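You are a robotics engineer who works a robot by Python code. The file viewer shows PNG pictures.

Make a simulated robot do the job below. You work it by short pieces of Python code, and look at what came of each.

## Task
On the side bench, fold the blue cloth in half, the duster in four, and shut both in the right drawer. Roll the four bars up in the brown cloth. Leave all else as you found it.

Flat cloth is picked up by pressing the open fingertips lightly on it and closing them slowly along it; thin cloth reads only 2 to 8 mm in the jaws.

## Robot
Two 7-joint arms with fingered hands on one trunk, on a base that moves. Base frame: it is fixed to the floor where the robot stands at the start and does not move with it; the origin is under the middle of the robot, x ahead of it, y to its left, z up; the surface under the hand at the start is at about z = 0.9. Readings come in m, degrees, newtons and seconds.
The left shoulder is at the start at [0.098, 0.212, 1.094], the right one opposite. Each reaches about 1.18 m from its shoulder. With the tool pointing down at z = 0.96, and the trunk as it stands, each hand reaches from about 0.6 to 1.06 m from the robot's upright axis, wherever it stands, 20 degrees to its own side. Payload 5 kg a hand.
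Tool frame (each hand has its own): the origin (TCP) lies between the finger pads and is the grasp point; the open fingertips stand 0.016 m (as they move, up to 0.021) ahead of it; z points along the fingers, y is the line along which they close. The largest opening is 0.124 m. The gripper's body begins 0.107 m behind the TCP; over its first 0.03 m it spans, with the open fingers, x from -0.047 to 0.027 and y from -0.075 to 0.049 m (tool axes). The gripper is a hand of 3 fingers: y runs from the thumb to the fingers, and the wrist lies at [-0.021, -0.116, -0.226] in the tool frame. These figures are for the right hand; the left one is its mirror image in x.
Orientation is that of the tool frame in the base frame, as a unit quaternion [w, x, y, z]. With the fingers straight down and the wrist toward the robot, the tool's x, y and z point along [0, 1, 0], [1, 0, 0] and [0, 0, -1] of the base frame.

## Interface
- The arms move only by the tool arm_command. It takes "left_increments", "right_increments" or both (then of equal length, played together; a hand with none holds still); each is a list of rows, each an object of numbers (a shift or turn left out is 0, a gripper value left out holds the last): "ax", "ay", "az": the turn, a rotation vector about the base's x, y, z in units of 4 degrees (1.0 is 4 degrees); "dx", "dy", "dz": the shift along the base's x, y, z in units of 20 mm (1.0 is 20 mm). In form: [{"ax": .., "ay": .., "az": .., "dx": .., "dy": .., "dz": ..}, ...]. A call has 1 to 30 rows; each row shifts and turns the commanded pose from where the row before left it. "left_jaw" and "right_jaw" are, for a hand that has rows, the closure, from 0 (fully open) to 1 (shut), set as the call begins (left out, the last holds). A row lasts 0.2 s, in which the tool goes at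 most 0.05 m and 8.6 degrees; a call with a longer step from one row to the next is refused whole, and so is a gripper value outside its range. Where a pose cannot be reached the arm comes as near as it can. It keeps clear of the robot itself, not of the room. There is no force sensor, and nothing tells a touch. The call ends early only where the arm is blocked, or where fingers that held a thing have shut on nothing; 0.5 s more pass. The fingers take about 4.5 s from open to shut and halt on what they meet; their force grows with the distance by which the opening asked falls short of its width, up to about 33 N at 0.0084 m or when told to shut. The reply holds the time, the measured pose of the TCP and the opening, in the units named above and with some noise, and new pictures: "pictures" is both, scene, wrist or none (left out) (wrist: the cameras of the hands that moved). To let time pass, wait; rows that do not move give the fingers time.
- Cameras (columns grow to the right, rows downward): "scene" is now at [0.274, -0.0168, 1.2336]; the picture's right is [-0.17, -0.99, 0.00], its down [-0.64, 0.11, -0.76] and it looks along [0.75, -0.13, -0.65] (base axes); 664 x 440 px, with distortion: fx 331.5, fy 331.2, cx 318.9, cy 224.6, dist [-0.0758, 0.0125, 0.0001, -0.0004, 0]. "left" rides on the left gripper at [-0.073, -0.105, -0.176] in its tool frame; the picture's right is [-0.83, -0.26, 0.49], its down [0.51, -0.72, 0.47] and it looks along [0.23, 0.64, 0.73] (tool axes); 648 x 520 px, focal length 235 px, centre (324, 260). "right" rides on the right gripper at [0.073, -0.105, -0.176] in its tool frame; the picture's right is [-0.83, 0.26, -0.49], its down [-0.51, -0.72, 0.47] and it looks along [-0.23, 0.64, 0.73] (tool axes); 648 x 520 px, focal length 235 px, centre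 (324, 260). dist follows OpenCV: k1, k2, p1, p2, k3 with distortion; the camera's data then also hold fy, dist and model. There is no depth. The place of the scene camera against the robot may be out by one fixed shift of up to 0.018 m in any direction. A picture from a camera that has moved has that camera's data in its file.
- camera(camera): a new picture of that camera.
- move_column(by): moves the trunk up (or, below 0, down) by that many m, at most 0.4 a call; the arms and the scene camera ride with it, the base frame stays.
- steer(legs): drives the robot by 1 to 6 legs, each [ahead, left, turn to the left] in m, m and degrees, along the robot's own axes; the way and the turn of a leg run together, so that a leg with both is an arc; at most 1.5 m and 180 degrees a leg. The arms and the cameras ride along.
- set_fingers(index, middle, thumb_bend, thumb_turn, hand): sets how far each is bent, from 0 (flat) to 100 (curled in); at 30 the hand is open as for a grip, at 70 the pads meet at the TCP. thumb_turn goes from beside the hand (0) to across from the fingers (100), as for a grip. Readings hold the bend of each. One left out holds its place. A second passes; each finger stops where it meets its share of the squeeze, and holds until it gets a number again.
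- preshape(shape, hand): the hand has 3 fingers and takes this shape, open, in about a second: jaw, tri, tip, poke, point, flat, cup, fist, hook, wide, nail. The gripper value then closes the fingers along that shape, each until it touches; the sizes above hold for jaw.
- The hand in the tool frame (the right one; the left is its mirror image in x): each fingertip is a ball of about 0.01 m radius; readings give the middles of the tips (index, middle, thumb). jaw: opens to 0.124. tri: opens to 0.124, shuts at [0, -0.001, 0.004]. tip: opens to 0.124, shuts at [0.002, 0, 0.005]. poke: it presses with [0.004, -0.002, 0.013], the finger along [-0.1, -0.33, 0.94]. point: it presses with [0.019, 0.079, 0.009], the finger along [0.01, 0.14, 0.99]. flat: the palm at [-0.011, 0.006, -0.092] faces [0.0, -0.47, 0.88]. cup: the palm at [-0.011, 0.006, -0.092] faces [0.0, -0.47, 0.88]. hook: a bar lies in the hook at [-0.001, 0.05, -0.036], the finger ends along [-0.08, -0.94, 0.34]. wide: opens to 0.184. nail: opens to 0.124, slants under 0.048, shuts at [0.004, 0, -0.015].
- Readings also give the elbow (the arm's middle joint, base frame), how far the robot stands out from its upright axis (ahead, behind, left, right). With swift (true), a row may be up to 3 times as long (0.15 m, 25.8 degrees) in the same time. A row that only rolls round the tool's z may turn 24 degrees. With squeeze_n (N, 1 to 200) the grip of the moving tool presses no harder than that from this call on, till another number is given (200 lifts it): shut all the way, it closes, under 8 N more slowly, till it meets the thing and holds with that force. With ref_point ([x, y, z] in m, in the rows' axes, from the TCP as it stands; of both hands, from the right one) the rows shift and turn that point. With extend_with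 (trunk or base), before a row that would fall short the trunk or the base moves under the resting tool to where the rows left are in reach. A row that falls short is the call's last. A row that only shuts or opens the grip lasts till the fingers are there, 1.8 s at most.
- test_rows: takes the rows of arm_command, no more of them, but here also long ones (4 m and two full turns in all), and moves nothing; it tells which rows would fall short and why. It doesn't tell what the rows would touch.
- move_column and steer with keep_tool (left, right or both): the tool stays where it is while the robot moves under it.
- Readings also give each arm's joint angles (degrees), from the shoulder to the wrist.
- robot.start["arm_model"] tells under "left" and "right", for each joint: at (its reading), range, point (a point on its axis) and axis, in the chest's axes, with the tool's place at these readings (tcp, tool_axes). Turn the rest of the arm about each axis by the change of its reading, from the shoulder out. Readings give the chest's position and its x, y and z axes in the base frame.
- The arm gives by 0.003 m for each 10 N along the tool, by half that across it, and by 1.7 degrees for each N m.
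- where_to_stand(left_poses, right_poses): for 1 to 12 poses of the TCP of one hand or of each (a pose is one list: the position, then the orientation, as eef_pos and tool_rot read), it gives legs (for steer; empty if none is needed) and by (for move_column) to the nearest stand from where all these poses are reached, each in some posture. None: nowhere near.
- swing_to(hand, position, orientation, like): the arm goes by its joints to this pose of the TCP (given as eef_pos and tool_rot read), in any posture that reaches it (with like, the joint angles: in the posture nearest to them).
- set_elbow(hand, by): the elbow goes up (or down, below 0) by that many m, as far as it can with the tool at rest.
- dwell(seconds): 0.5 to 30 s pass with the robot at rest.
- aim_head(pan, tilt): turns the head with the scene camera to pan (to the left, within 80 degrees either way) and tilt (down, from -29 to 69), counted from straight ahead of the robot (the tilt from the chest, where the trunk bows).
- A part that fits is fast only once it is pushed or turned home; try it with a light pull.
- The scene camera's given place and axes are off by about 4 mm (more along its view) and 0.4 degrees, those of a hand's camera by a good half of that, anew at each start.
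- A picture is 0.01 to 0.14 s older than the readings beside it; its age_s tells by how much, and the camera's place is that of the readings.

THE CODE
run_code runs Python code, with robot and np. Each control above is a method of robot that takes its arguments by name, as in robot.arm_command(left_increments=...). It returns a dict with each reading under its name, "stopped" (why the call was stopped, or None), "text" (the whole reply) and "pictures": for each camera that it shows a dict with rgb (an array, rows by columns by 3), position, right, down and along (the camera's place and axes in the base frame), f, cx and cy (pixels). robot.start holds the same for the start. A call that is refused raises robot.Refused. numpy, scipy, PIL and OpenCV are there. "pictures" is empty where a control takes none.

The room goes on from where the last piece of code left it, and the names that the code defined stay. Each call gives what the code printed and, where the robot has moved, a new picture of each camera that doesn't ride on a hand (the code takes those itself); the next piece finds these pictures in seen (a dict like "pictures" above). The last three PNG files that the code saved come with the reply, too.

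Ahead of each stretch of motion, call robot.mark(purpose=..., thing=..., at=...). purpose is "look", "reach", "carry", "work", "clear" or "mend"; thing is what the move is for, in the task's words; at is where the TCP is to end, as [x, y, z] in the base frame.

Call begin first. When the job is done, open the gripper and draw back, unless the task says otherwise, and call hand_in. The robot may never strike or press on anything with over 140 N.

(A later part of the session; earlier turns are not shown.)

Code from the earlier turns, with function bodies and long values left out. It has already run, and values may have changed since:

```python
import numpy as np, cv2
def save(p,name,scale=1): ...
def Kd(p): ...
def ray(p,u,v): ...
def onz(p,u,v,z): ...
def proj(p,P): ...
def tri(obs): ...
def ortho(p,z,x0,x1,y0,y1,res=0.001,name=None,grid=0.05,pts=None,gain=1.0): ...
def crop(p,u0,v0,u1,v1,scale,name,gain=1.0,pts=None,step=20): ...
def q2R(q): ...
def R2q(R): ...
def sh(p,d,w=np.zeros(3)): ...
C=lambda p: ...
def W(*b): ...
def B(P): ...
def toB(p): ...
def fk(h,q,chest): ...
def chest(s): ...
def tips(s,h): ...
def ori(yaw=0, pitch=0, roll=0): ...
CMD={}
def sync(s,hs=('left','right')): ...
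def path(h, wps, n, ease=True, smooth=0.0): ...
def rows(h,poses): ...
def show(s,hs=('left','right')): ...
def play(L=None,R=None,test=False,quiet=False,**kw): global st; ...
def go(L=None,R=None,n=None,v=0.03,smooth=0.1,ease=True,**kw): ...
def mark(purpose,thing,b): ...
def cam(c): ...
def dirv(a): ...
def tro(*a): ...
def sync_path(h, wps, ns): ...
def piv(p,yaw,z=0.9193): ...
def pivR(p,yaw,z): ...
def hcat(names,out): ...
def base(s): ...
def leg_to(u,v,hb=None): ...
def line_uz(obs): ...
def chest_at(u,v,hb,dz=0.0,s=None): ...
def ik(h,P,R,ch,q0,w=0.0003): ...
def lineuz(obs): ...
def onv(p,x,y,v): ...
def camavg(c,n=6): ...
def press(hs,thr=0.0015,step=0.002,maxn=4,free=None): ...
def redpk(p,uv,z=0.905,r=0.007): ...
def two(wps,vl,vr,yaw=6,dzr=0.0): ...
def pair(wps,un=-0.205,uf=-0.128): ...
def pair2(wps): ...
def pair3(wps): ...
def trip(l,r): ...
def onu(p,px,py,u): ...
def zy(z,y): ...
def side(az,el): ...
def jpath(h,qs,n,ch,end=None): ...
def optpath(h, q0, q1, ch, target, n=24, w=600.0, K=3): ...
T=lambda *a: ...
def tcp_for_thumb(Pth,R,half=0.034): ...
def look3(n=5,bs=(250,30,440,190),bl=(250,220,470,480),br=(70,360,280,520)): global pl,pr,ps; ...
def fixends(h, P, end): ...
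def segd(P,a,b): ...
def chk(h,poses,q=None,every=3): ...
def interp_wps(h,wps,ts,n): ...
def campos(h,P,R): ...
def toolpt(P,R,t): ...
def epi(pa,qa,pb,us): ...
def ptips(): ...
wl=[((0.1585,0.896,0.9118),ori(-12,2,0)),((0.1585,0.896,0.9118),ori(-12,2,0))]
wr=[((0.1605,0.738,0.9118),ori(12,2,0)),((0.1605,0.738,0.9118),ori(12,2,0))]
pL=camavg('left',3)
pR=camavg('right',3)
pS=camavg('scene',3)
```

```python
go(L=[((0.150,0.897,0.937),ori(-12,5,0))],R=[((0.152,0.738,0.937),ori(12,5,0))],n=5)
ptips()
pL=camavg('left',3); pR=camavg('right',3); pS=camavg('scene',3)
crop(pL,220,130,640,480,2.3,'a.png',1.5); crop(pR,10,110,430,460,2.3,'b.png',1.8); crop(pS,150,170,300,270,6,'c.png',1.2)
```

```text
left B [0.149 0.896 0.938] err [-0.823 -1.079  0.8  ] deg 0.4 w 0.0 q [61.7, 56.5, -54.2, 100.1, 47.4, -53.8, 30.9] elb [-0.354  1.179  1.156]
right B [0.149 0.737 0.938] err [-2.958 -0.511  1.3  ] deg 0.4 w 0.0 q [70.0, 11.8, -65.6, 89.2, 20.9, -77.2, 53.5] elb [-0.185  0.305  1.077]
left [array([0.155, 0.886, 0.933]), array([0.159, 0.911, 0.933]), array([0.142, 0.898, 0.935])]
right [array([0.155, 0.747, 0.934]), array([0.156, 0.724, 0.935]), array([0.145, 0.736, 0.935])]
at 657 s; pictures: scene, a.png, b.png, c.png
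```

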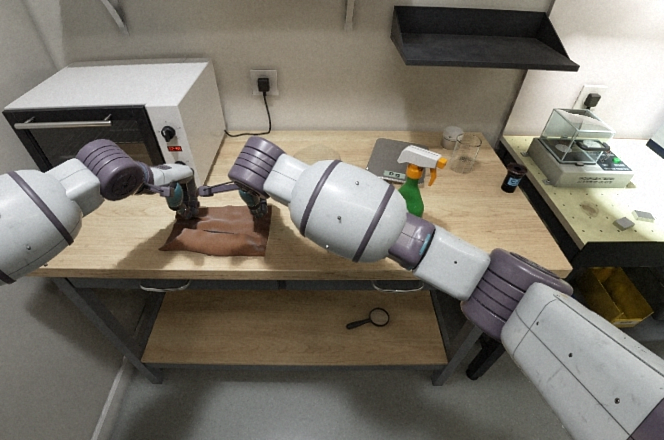

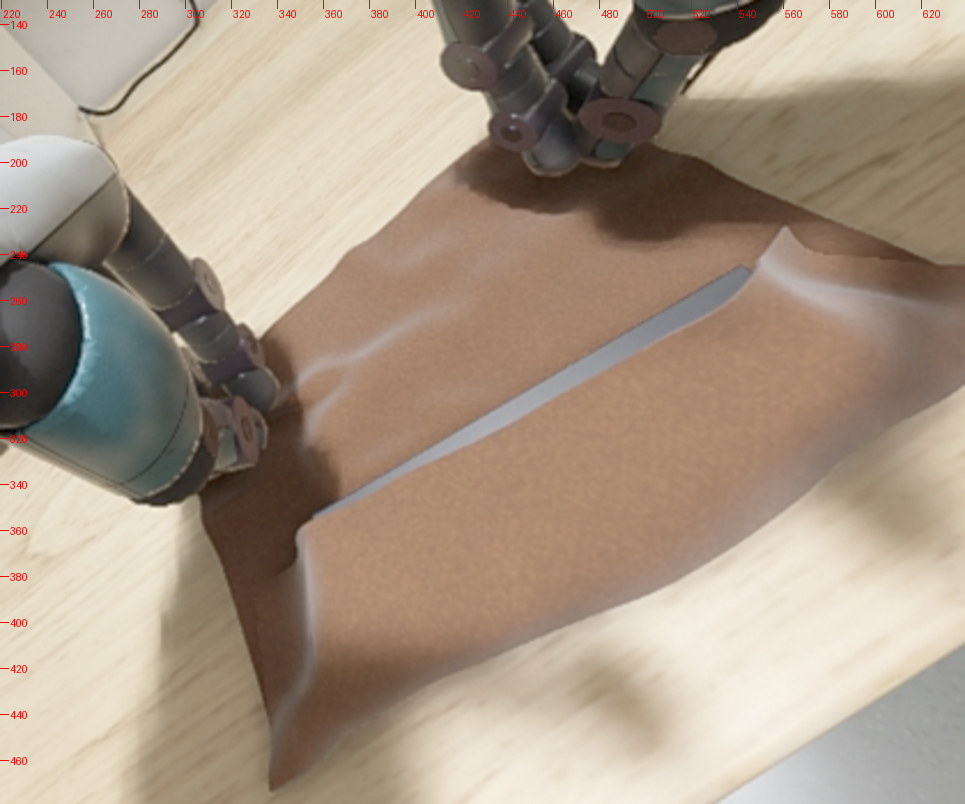

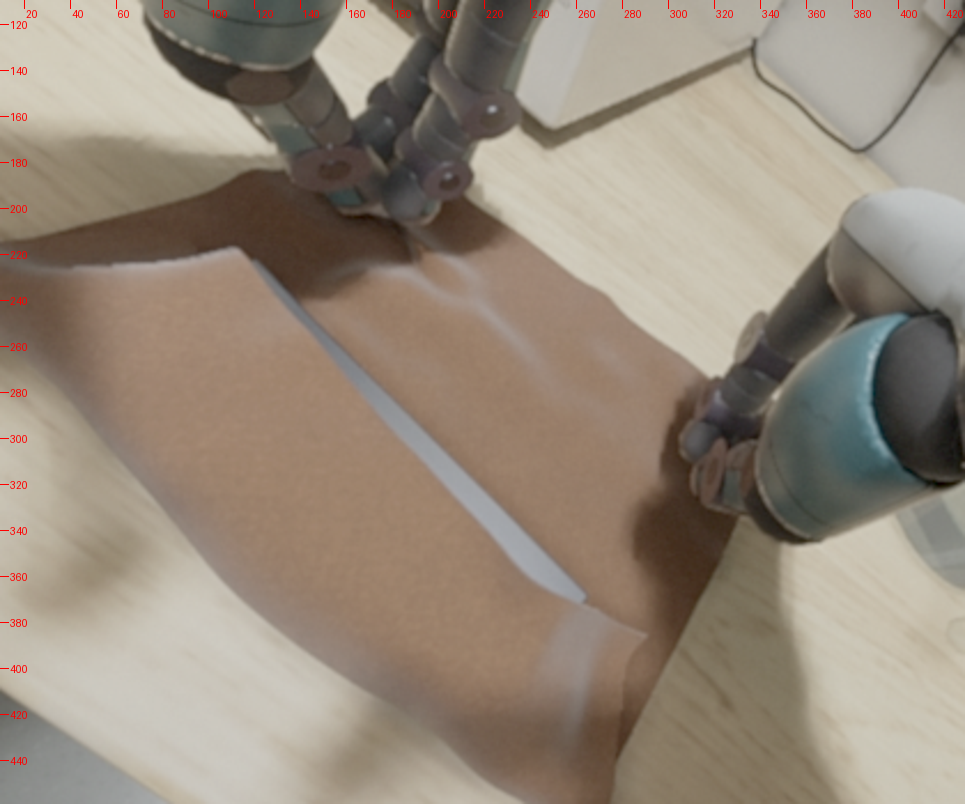

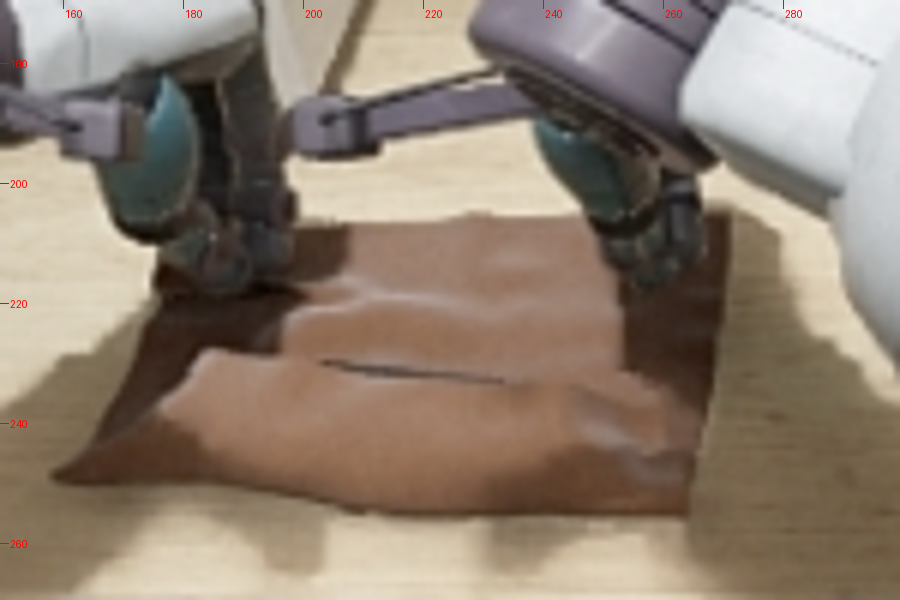

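```python
ortho(pL,0.902,0.0,0.30,0.66,1.02,0.0004,'a.png',grid=0.02,gain=1.5)
ortho(pR,0.902,0.0,0.30,0.66,1.02,0.0004,'b.png',grid=0.02,gain=1.8)
crop(pR,60,0,360,260,3.3,'c.png',1.8)
print(pL['position'],pR['position'])
```

```text
[0.017 0.849 1.105] [0.018 0.785 1.105]
at 657 s; pictures: a.png, b.png, c.png
```

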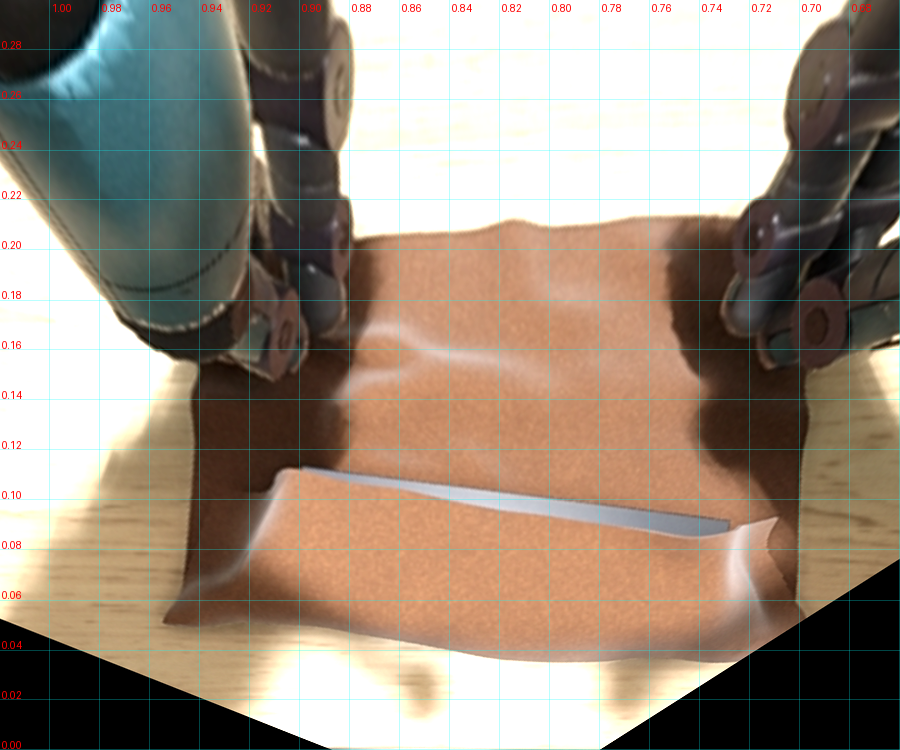

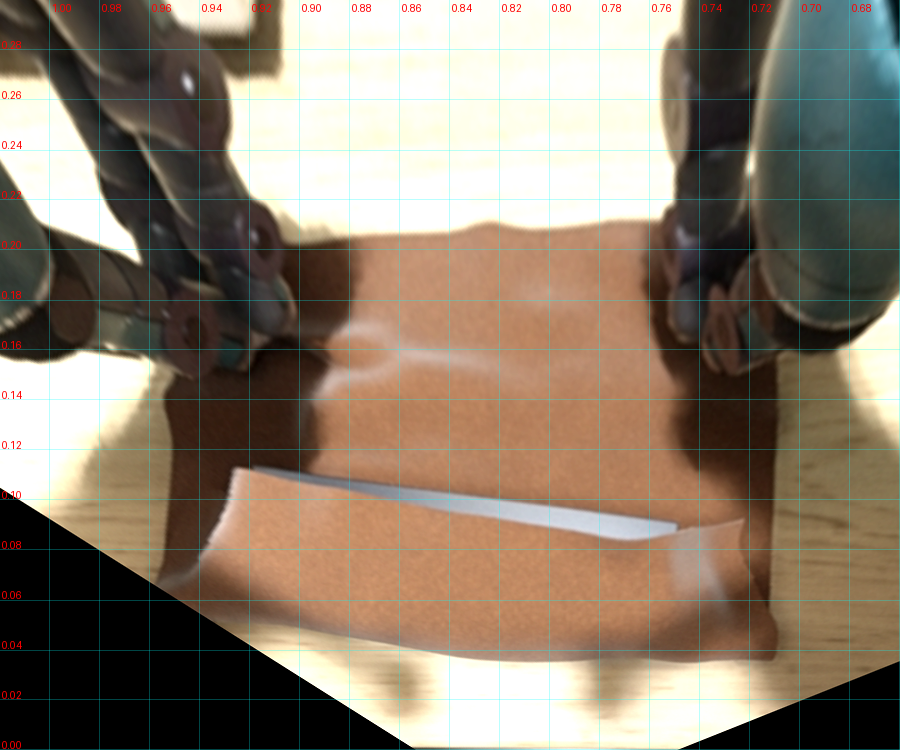

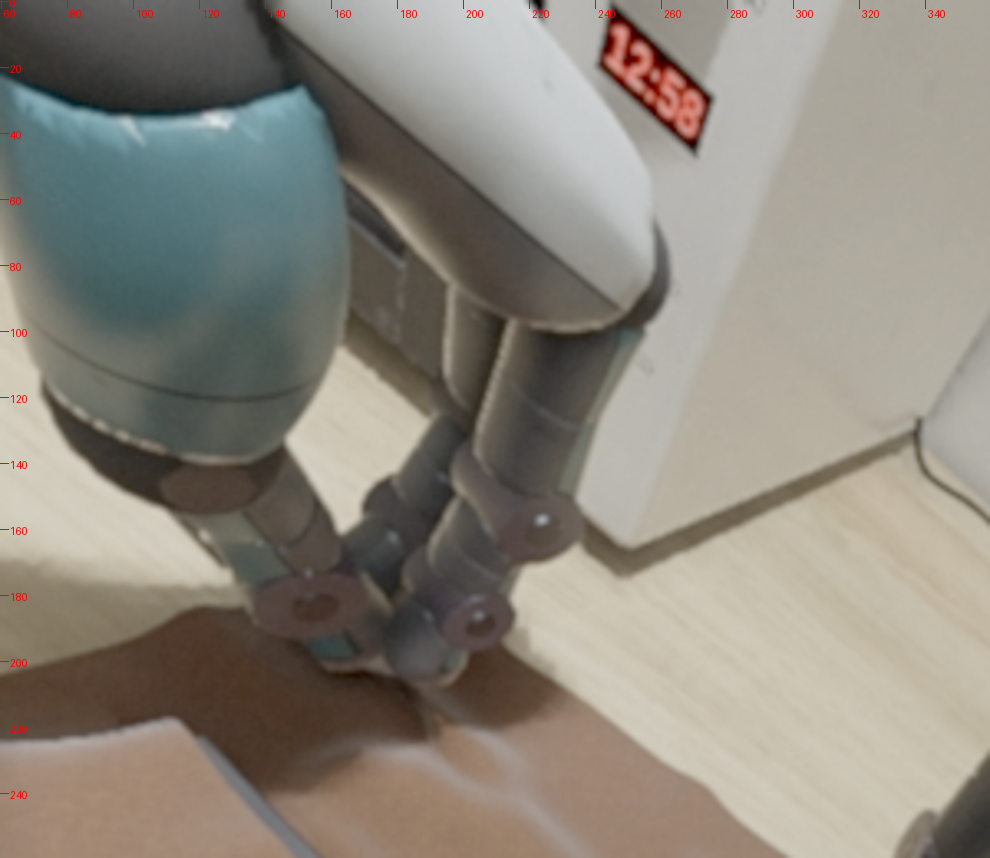

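```python
mark('mend','brown cloth',(0.170,0.903,0.916))
wl=[((0.168,0.903,0.932),ori(-12,-4,0)),((0.171,0.903,0.9165),ori(-12,-6,0))]
wr=[((0.176,0.737,0.932),ori(12,-4,0)),((0.179,0.737,0.9155),ori(12,-6,0))]
PL=interp_wps('left',wl,[0,7,11],11); PR=interp_wps('right',wr,[0,7,11],11)
play(L=PL,R=PR,left_jaw=0.76,right_jaw=0.68)
ptips()
pL0=camavg('left',3); pR0=camavg('right',3)
ortho(pL0,0.902,0.0,0.28,0.66,1.02,0.0004,'a.png',grid=0.02,gain=1.5)
ortho(pR0,0.902,0.0,0.28,0.66,1.02,0.0004,'b.png',grid=0.02,gain=1.8)
```

```text
left B [0.17  0.902 0.917] err [-1.022 -1.134  0.8  ] deg 0.2 w 0.0311 q [67.2, 50.6, -56.3, 89.3, 55.8, -62.7, 22.1] elb [-0.308  1.147  1.153]
right B [0.177 0.737 0.918] err [-2.37  -0.128  2.7  ] deg 0.2 w 0.0407 q [72.8, 7.2, -63.2, 76.1, 30.9, -78.2, 45.6] elb [-0.17   0.343  1.096]
left [array([0.191, 0.888, 0.909]), array([0.198, 0.912, 0.91 ]), array([0.145, 0.908, 0.917])]
right [array([0.202, 0.75 , 0.91 ]), array([0.208, 0.728, 0.91 ]), array([0.147, 0.731, 0.919])]
at 660 s; pictures: scene, a.png, b.png
```

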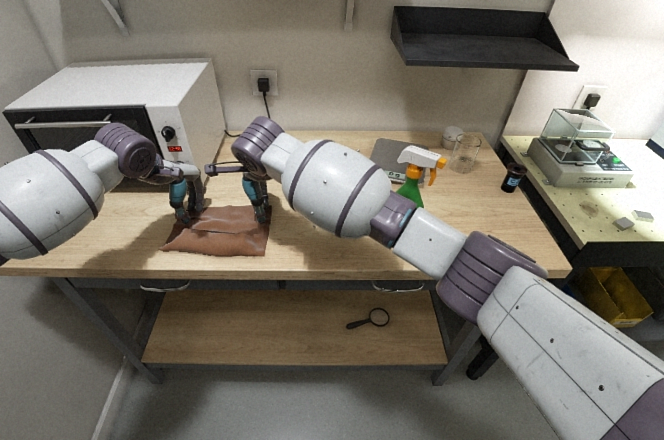

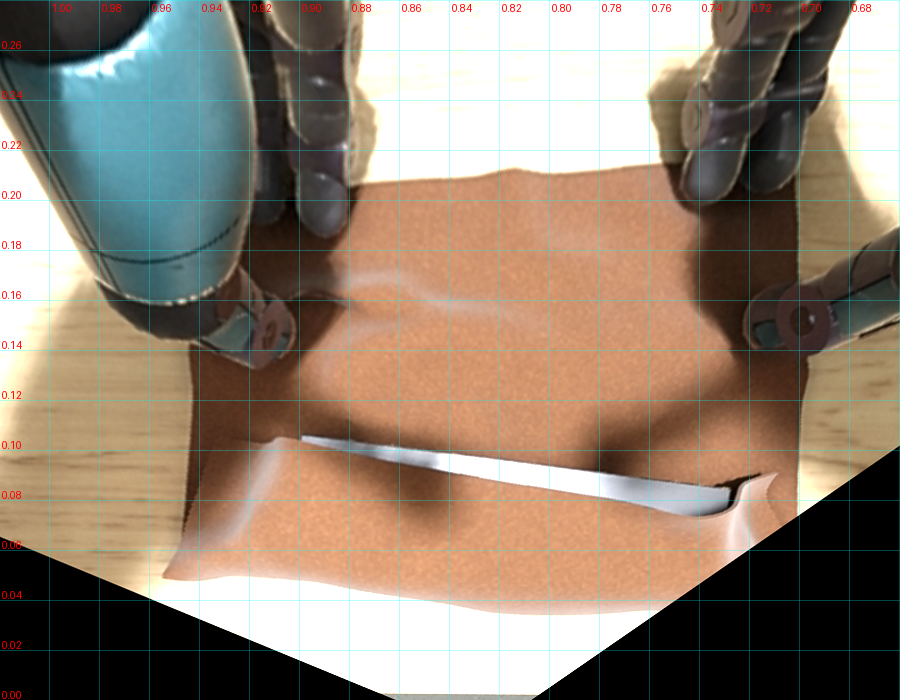

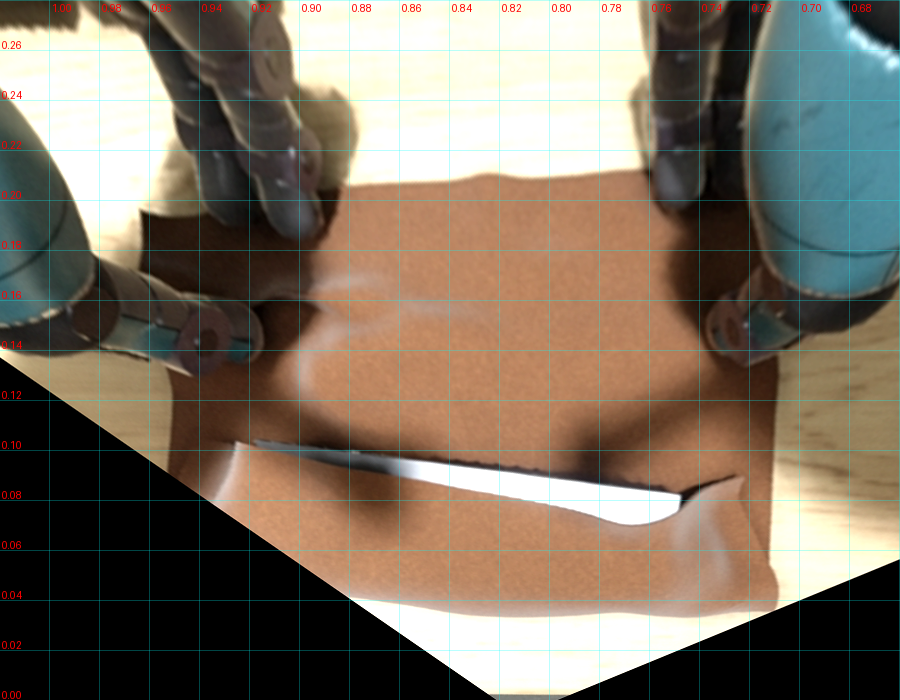

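```python
wl=[((0.171,0.902,0.9128),ori(-12,-6,0)),((0.159,0.899,0.9125),ori(-12,-6,0))]
wr=[((0.179,0.737,0.9128),ori(12,-6,0)),((0.155,0.741,0.9125),ori(12,-6,0))]
PL=interp_wps('left',wl,[0,2,10],10); PR=interp_wps('right',wr,[0,2,10],10)
play(L=PL,R=PR)
ptips()
pL=camavg('left',3); pR=camavg('right',3); pS=camavg('scene',3)
ortho(pL,0.902,0.0,0.28,0.66,1.02,0.0004,'a.png',grid=0.02,gain=1.3)
ortho(pR,0.902,0.0,0.28,0.66,1.02,0.0004,'b.png',grid=0.02,gain=1.8)
crop(pS,150,170,300,270,6,'c.png',1.2)
```

```text
left B [0.159 0.898 0.917] err [-0.193 -1.251  4.3  ] deg 0.5 w 0.0305 q [66.8, 51.8, -57.3, 91.5, 55.4, -61.9, 23.9] elb [-0.315  1.153  1.156]
right B [0.153 0.741 0.918] err [-1.723 -0.362  6.   ] deg 0.7 w 0.04 q [71.7, 8.4, -64.3, 80.4, 29.9, -79.6, 48.3] elb [-0.175  0.334  1.089]
left [array([0.18 , 0.884, 0.909]), array([0.186, 0.908, 0.91 ]), array([0.133, 0.904, 0.916])]
right [array([0.179, 0.754, 0.911]), array([0.185, 0.732, 0.91 ]), array([0.123, 0.734, 0.919])]
at 663 s; pictures: scene, a.png, b.png, c.png
```

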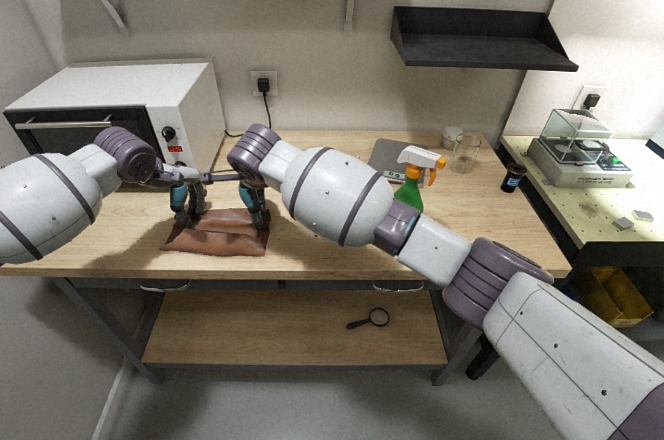

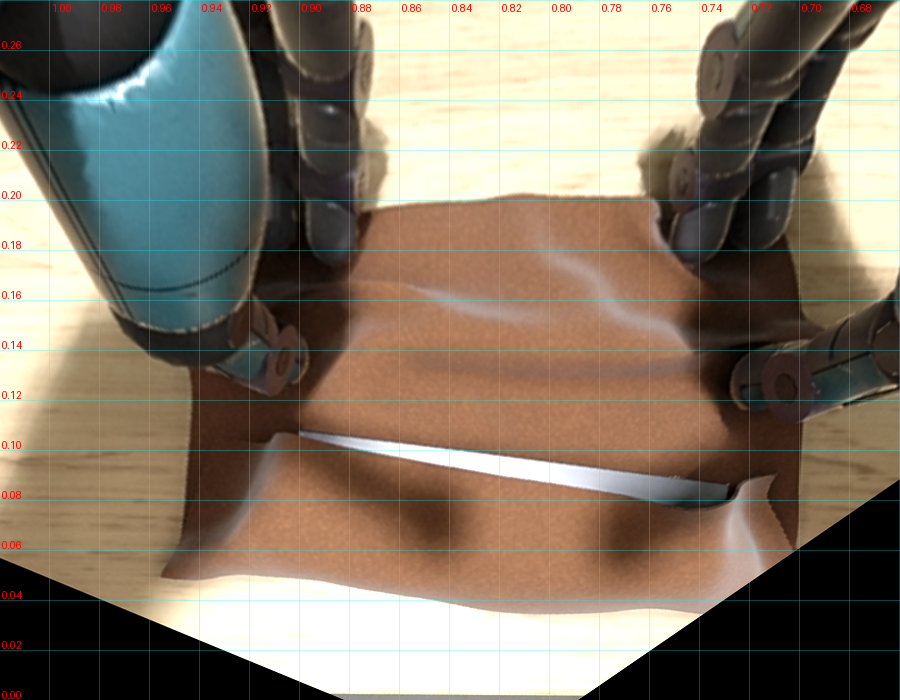

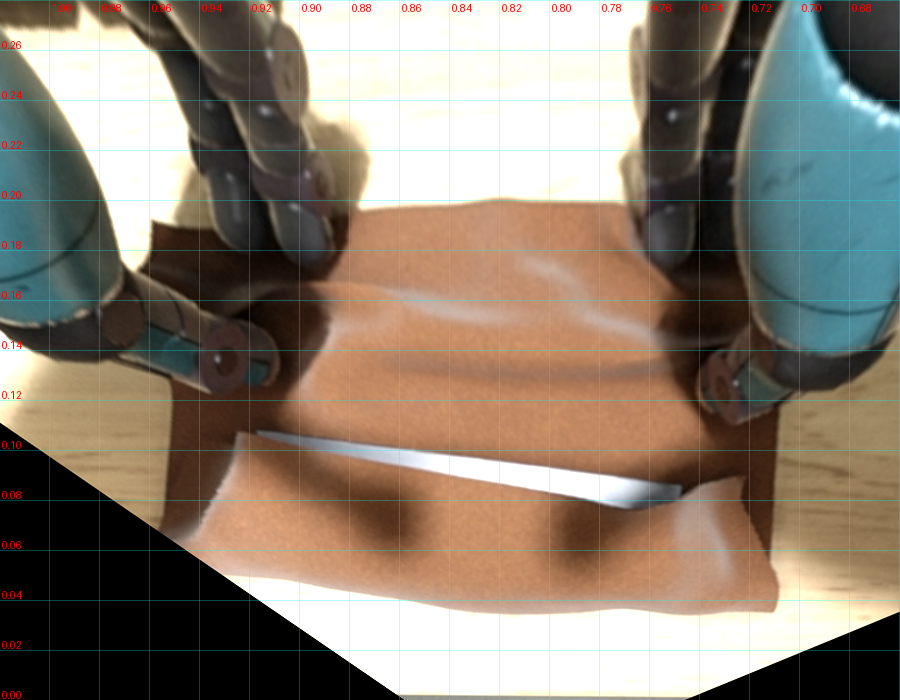

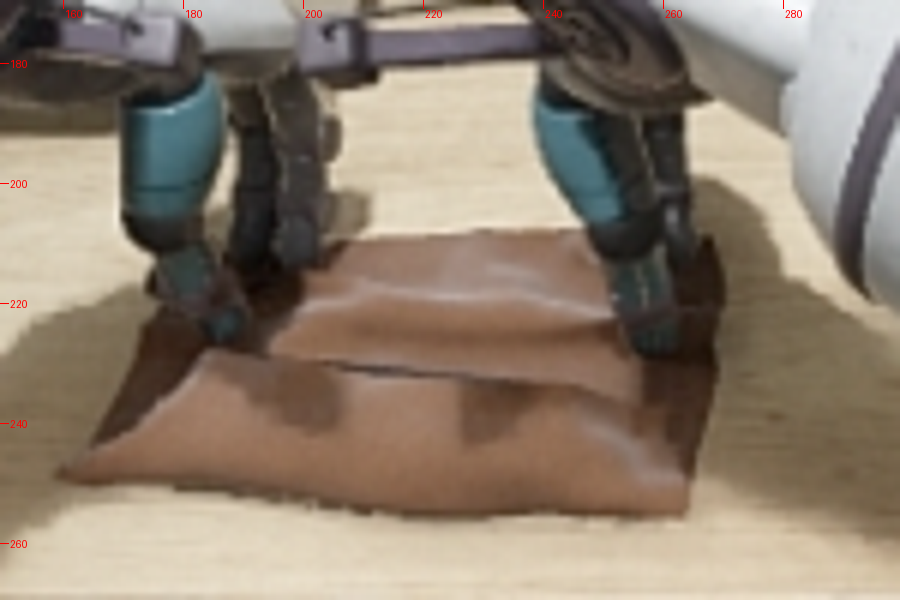

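```python
mark('work','brown cloth',(0.158,0.899,0.911))
wl=[((0.159,0.899,0.9112),ori(-12,-2,0)),((0.157,0.898,0.9108),ori(-12,-1.5,0)),((0.157,0.898,0.9108),ori(-12,-1.5,0))]
wr=[((0.154,0.741,0.9110),ori(12,-2,0)),((0.150,0.742,0.9106),ori(12,-1.5,0)),((0.150,0.742,0.9106),ori(12,-1.5,0))]
play(L=interp_wps('left',wl,[0,2,7,10],10),R=interp_wps('right',wr,[0,2,7,10],10),left_jaw=1,right_jaw=1)
ptips()
pL=camavg('left',3); pR=camavg('right',3); pS=camavg('scene',3)
crop(pL,220,130,640,480,2.3,'a.png',1.5); crop(pR,10,110,430,460,2.3,'b.png',1.8); crop(pS,150,170,300,270,6,'c.png',1.2)
```

```text
left B [0.156 0.897 0.915] err [-0.723 -0.881  4.2  ] deg 0.3 w 0.0 q [64.3, 53.4, -56.4, 94.4, 51.9, -57.6, 26.5] elb [-0.331  1.162  1.153]
right B [0.147 0.742 0.916] err [-3.087 -0.307  5.7  ] deg 0.3 w 0.0 q [70.3, 9.7, -65.1, 83.9, 26.0, -78.3, 50.7] elb [-0.182  0.323  1.079]
left [array([0.162, 0.886, 0.908]), array([0.163, 0.912, 0.91 ]), array([0.146, 0.899, 0.912])]
right [array([0.149, 0.751, 0.911]), array([0.152, 0.731, 0.911]), array([0.135, 0.74 , 0.912])]
at 665 s; pictures: scene, a.png, b.png, c.png
```

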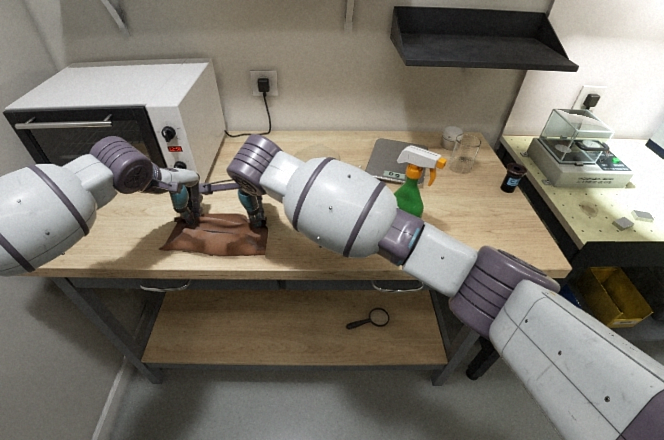

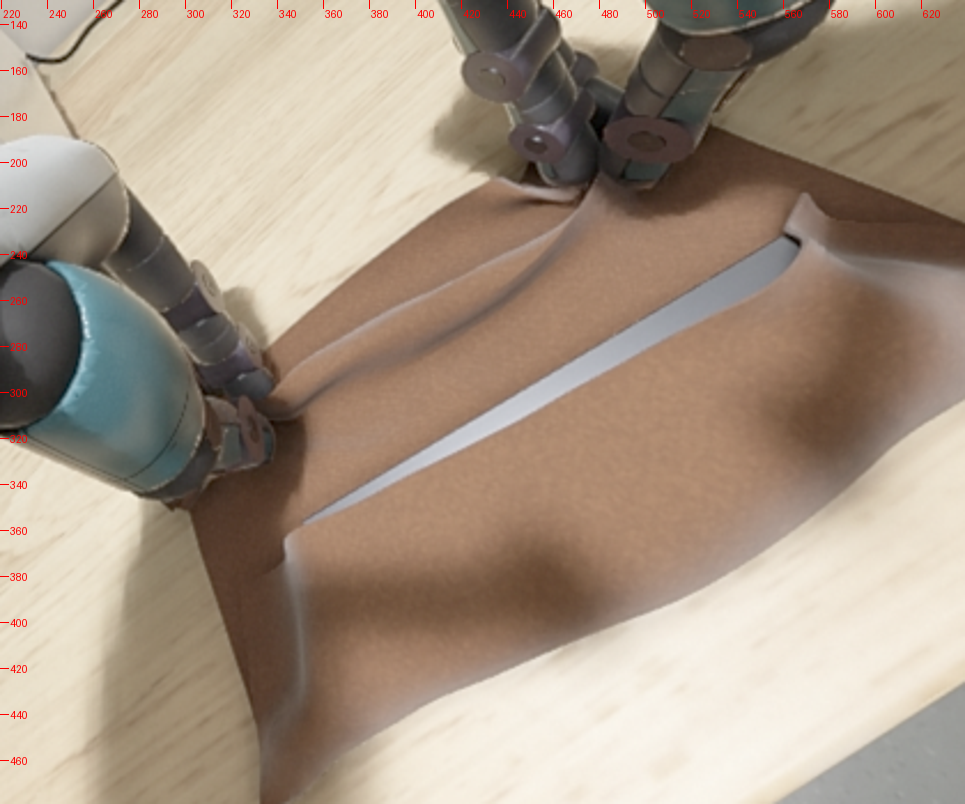

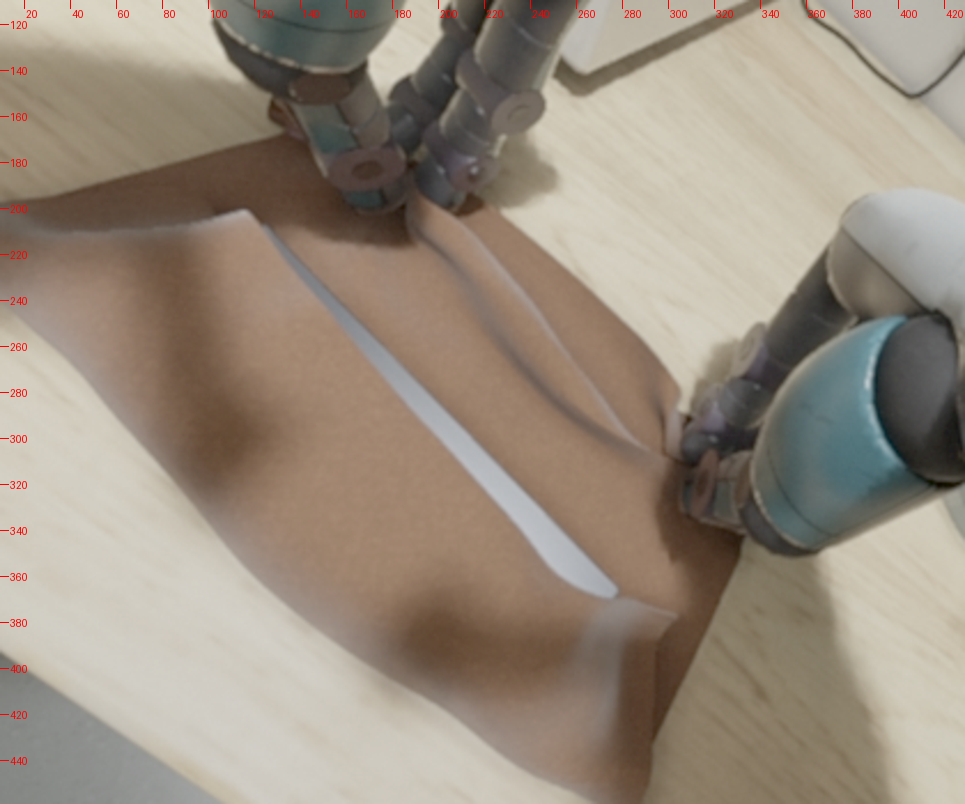

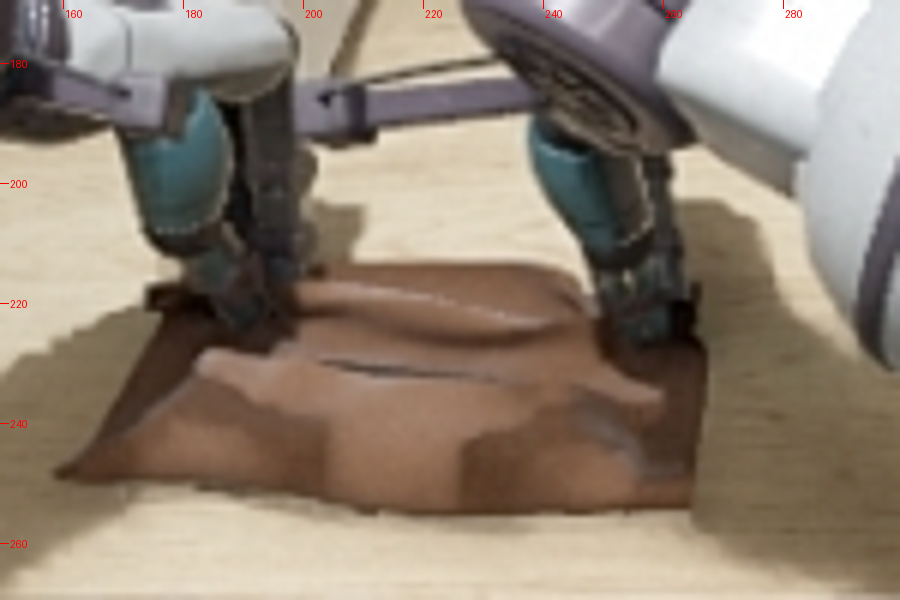

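```python
wl=[((0.145,0.899,0.937),ori(-12,2,0)),((0.125,0.901,0.955),ori(-11,9,0)),((0.100,0.903,0.961),ori(-10,18,0)),((0.082,0.905,0.956),ori(-9,27,0)),((0.072,0.906,0.949),ori(-8,35,0))]
wr=[((0.138,0.743,0.940),ori(12,2,0)),((0.113,0.744,0.961),ori(11,9,0)),((0.083,0.746,0.968),ori(10,18,0)),((0.058,0.748,0.961),ori(8,27,0)),((0.044,0.749,0.949),ori(7,35,0))]
ts=[0,4,8,12,16,20]
PLb=interp_wps('left',wl,ts,20); PRb=interp_wps('right',wr,ts,20)
chk('left',PLb,every=4); chk('right',PRb,every=4)
for k in (0,3,7,11,15,19):
    a=campos('left',B(PLb[k][0]),PLb[k][1]); b=campos('right',B(PRb[k][0]),PRb[k][1]); print(k,a,b,np.linalg.norm(a-b))
play(L=PLb,R=PRb,test=True)
```

```text
l [0.145 0.899 0.937] [ 63.  56. -55.  99.  50. -56.  29.] 0.0 elb [-0.35   1.177  1.161] wr [0.028 0.946 1.158] bottle 0.529
l [0.125 0.901 0.955] [ 59.  61. -53. 106.  43. -51.  36.] 0.0 elb [-0.385  1.199  1.168] wr [-0.018  0.951  1.16 ] bottle 0.530
l [0.1   0.903 0.961] [ 50.  65. -49. 113.  30. -44.  48.] 0.0 elb [-0.429  1.218  1.169] wr [-0.073  0.955  1.14 ] bottle 0.532
l [0.082 0.905 0.956] [ 39.  66. -42. 117.  11. -38.  61.] 0.0 elb [-0.469  1.224  1.155] wr [-0.118  0.958  1.104] bottle 0.537
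l [0.072 0.906 0.949] [ 27.  64. -34. 118.  -7. -34.  71.] 0.0 elb [-0.503  1.217  1.123] wr [-0.147  0.958  1.067] bottle 0.540
r [0.138 0.743 0.94 ] [ 70.  11. -65.  89.  23. -79.  53.] 0.0 elb [-0.184  0.313  1.08 ] wr [0.021 0.696 1.161] bottle 0.233
r [0.113 0.744 0.961] [ 69.  13. -67.  97.  16. -81.  58.] 0.0 elb [-0.195  0.295  1.068] wr [-0.03   0.694  1.166] bottle 0.251
r [0.083 0.746 0.968] [ 65.  15. -69. 105.   4. -81.  64.] 0.0 elb [-0.213  0.28   1.048] wr [-0.09   0.694  1.147] bottle 0.279
r [0.058 0.748 0.961] [ 62.  16. -73. 109. -10. -82.  70.] 0.0 elb [-0.235  0.273  1.025] wr [-0.143  0.698  1.109] bottle 0.312
r [0.044 0.749 0.949] [ 59.  17. -77. 110. -22. -81.  75.] 0.0 elb [-0.253  0.268  1.008] wr [-0.176  0.701  1.067] bottle 0.339
0 [0.038 0.848 1.094] [0.031 0.792 1.095] 0.05648959725714427
3 [0.021 0.851 1.109] [0.014 0.791 1.112] 0.059865817263988326
7 [-0.018  0.854  1.112] [-0.03   0.791  1.118] 0.06516200703610556
11 [-0.065  0.858  1.096] [-0.082  0.791  1.103] 0.06927201170487608
15 [-0.101  0.86   1.065] [-0.124  0.796  1.07 ] 0.0681462253128018
19 [-0.123  0.86   1.033] [-0.15   0.799  1.033] 0.06682840765690815
every row is in reach
left fingertips at the last pose, as now bent (base frame): [[0.672, 0.431, 0.95], [0.675, 0.456, 0.948], [0.659, 0.445, 0.94]]
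right fingertips at the last pose, as now bent (base frame): [[0.616, 0.301, 0.949], [0.614, 0.281, 0.948], [0.602, 0.294, 0.941]]
at 665 s; pictures: scene
```

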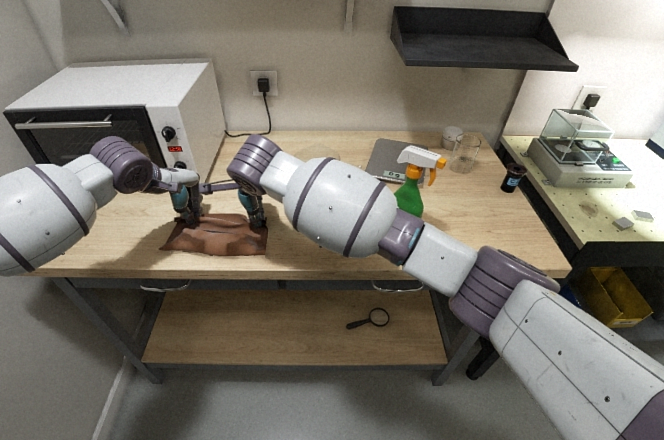

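```python
mark('work','brown cloth',B(PLb[-1][0]))
play(L=PLb[:11],R=PRb[:11])
ptips()
pL=camavg('left',3); pR=camavg('right',3); pS=camavg('scene',3)
crop(pL,220,130,640,480,2.3,'a.png',1.3); crop(pR,10,110,430,460,2.3,'b.png',1.8); crop(pS,150,170,300,270,6,'c.png',1.2)
```

```text
left B [0.106 0.902 0.96 ] err [-0.322 -0.897  0.9  ] deg 0.3 w 0.0 q [52.4, 64.1, -49.6, 111.9, 33.6, -45.5, 44.6] elb [-0.418  1.214  1.167]
right B [0.087 0.745 0.968] err [-3.797 -0.379  1.25 ] deg 0.2 w 0.0 q [66.2, 14.8, -68.6, 104.0, 7.0, -81.9, 62.6] elb [-0.208  0.282  1.052]
left [array([0.114, 0.891, 0.956]), array([0.113, 0.916, 0.957]), array([0.097, 0.903, 0.953])]
right [array([0.09 , 0.755, 0.964]), array([0.093, 0.735, 0.964]), array([0.076, 0.744, 0.96 ])]
at 668 s; pictures: scene, a.png, b.png, c.png
```

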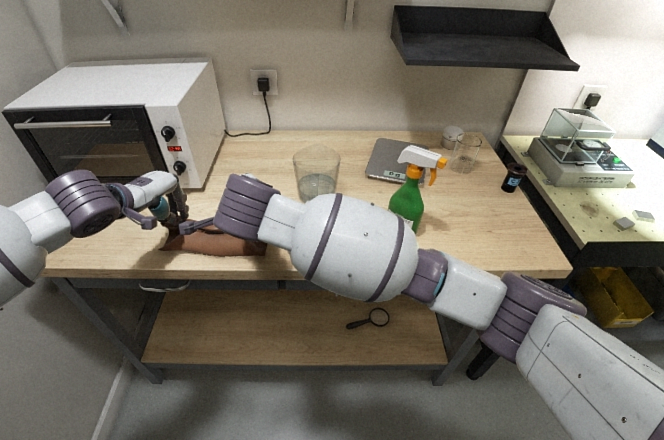

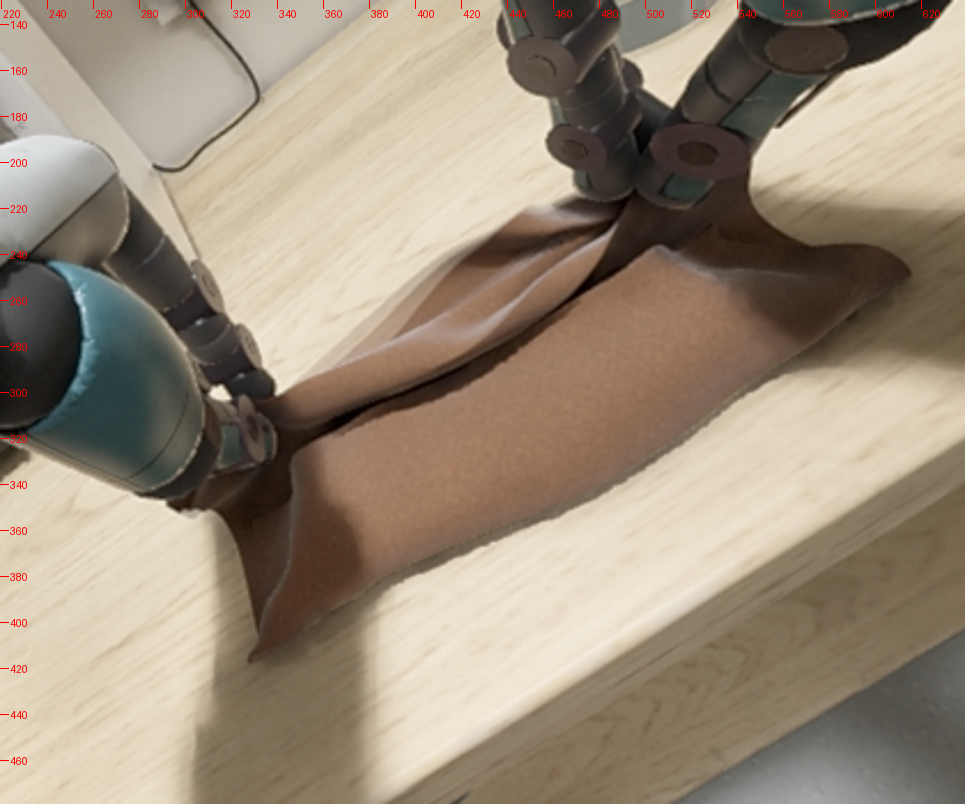

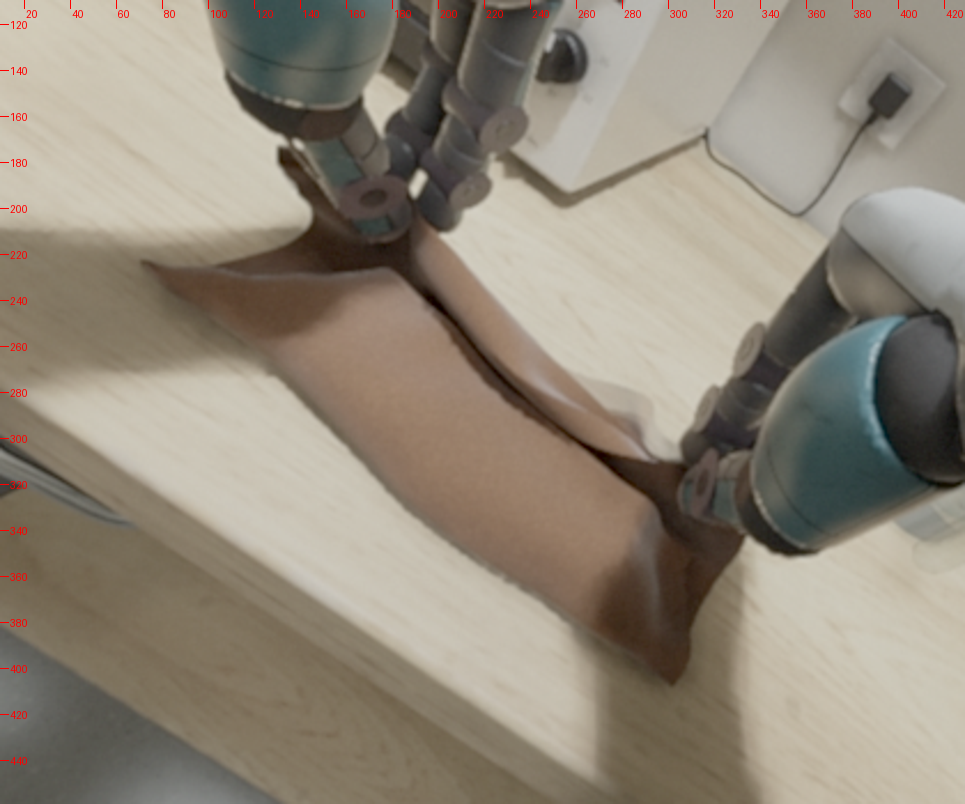

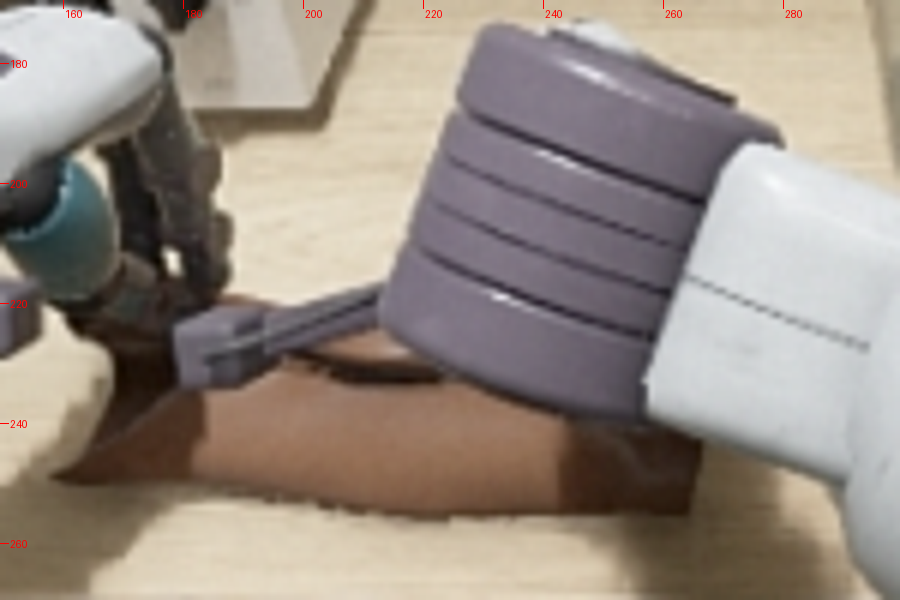

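```python
wl=[((0.082,0.908,0.956),ori(-9,27,0)),((0.072,0.911,0.949),ori(-8,36,0))]
wr=[((0.060,0.744,0.961),ori(8,27,0)),((0.046,0.744,0.950),ori(7,36,0))]
ts=[0,5,9]
play(L=interp_wps('left',wl,ts,9),R=interp_wps('right',wr,ts,9))
ptips()
pL=camavg('left',3); pR=camavg('right',3); pS=camavg('scene',3)
crop(pL,220,130,640,480,2.3,'a.png',1.3); crop(pR,10,110,430,460,2.3,'b.png',1.8); crop(pS,130,160,300,280,6,'c.png',1.2)
```

```text
left B [0.072 0.91  0.949] err [-0.415 -1.199  0.3  ] deg 0.3 w 0.0 q [26.2, 64.4, -33.7, 117.9, -10.2, -33.3, 74.3] elb [-0.506  1.219  1.125]
right B [0.043 0.743 0.952] err [-3.32 -0.63  1.5 ] deg 0.2 w 0.0 q [59.2, 17.6, -77.6, 110.7, -23.3, -80.4, 75.8] elb [-0.254  0.26   1.009]
left [array([0.081, 0.899, 0.949]), array([0.079, 0.925, 0.947]), array([0.066, 0.91 , 0.94 ])]
right [array([0.047, 0.753, 0.95 ]), array([0.049, 0.733, 0.949]), array([0.036, 0.743, 0.941])]
at 671 s; pictures: scene, a.png, b.png, c.png
```

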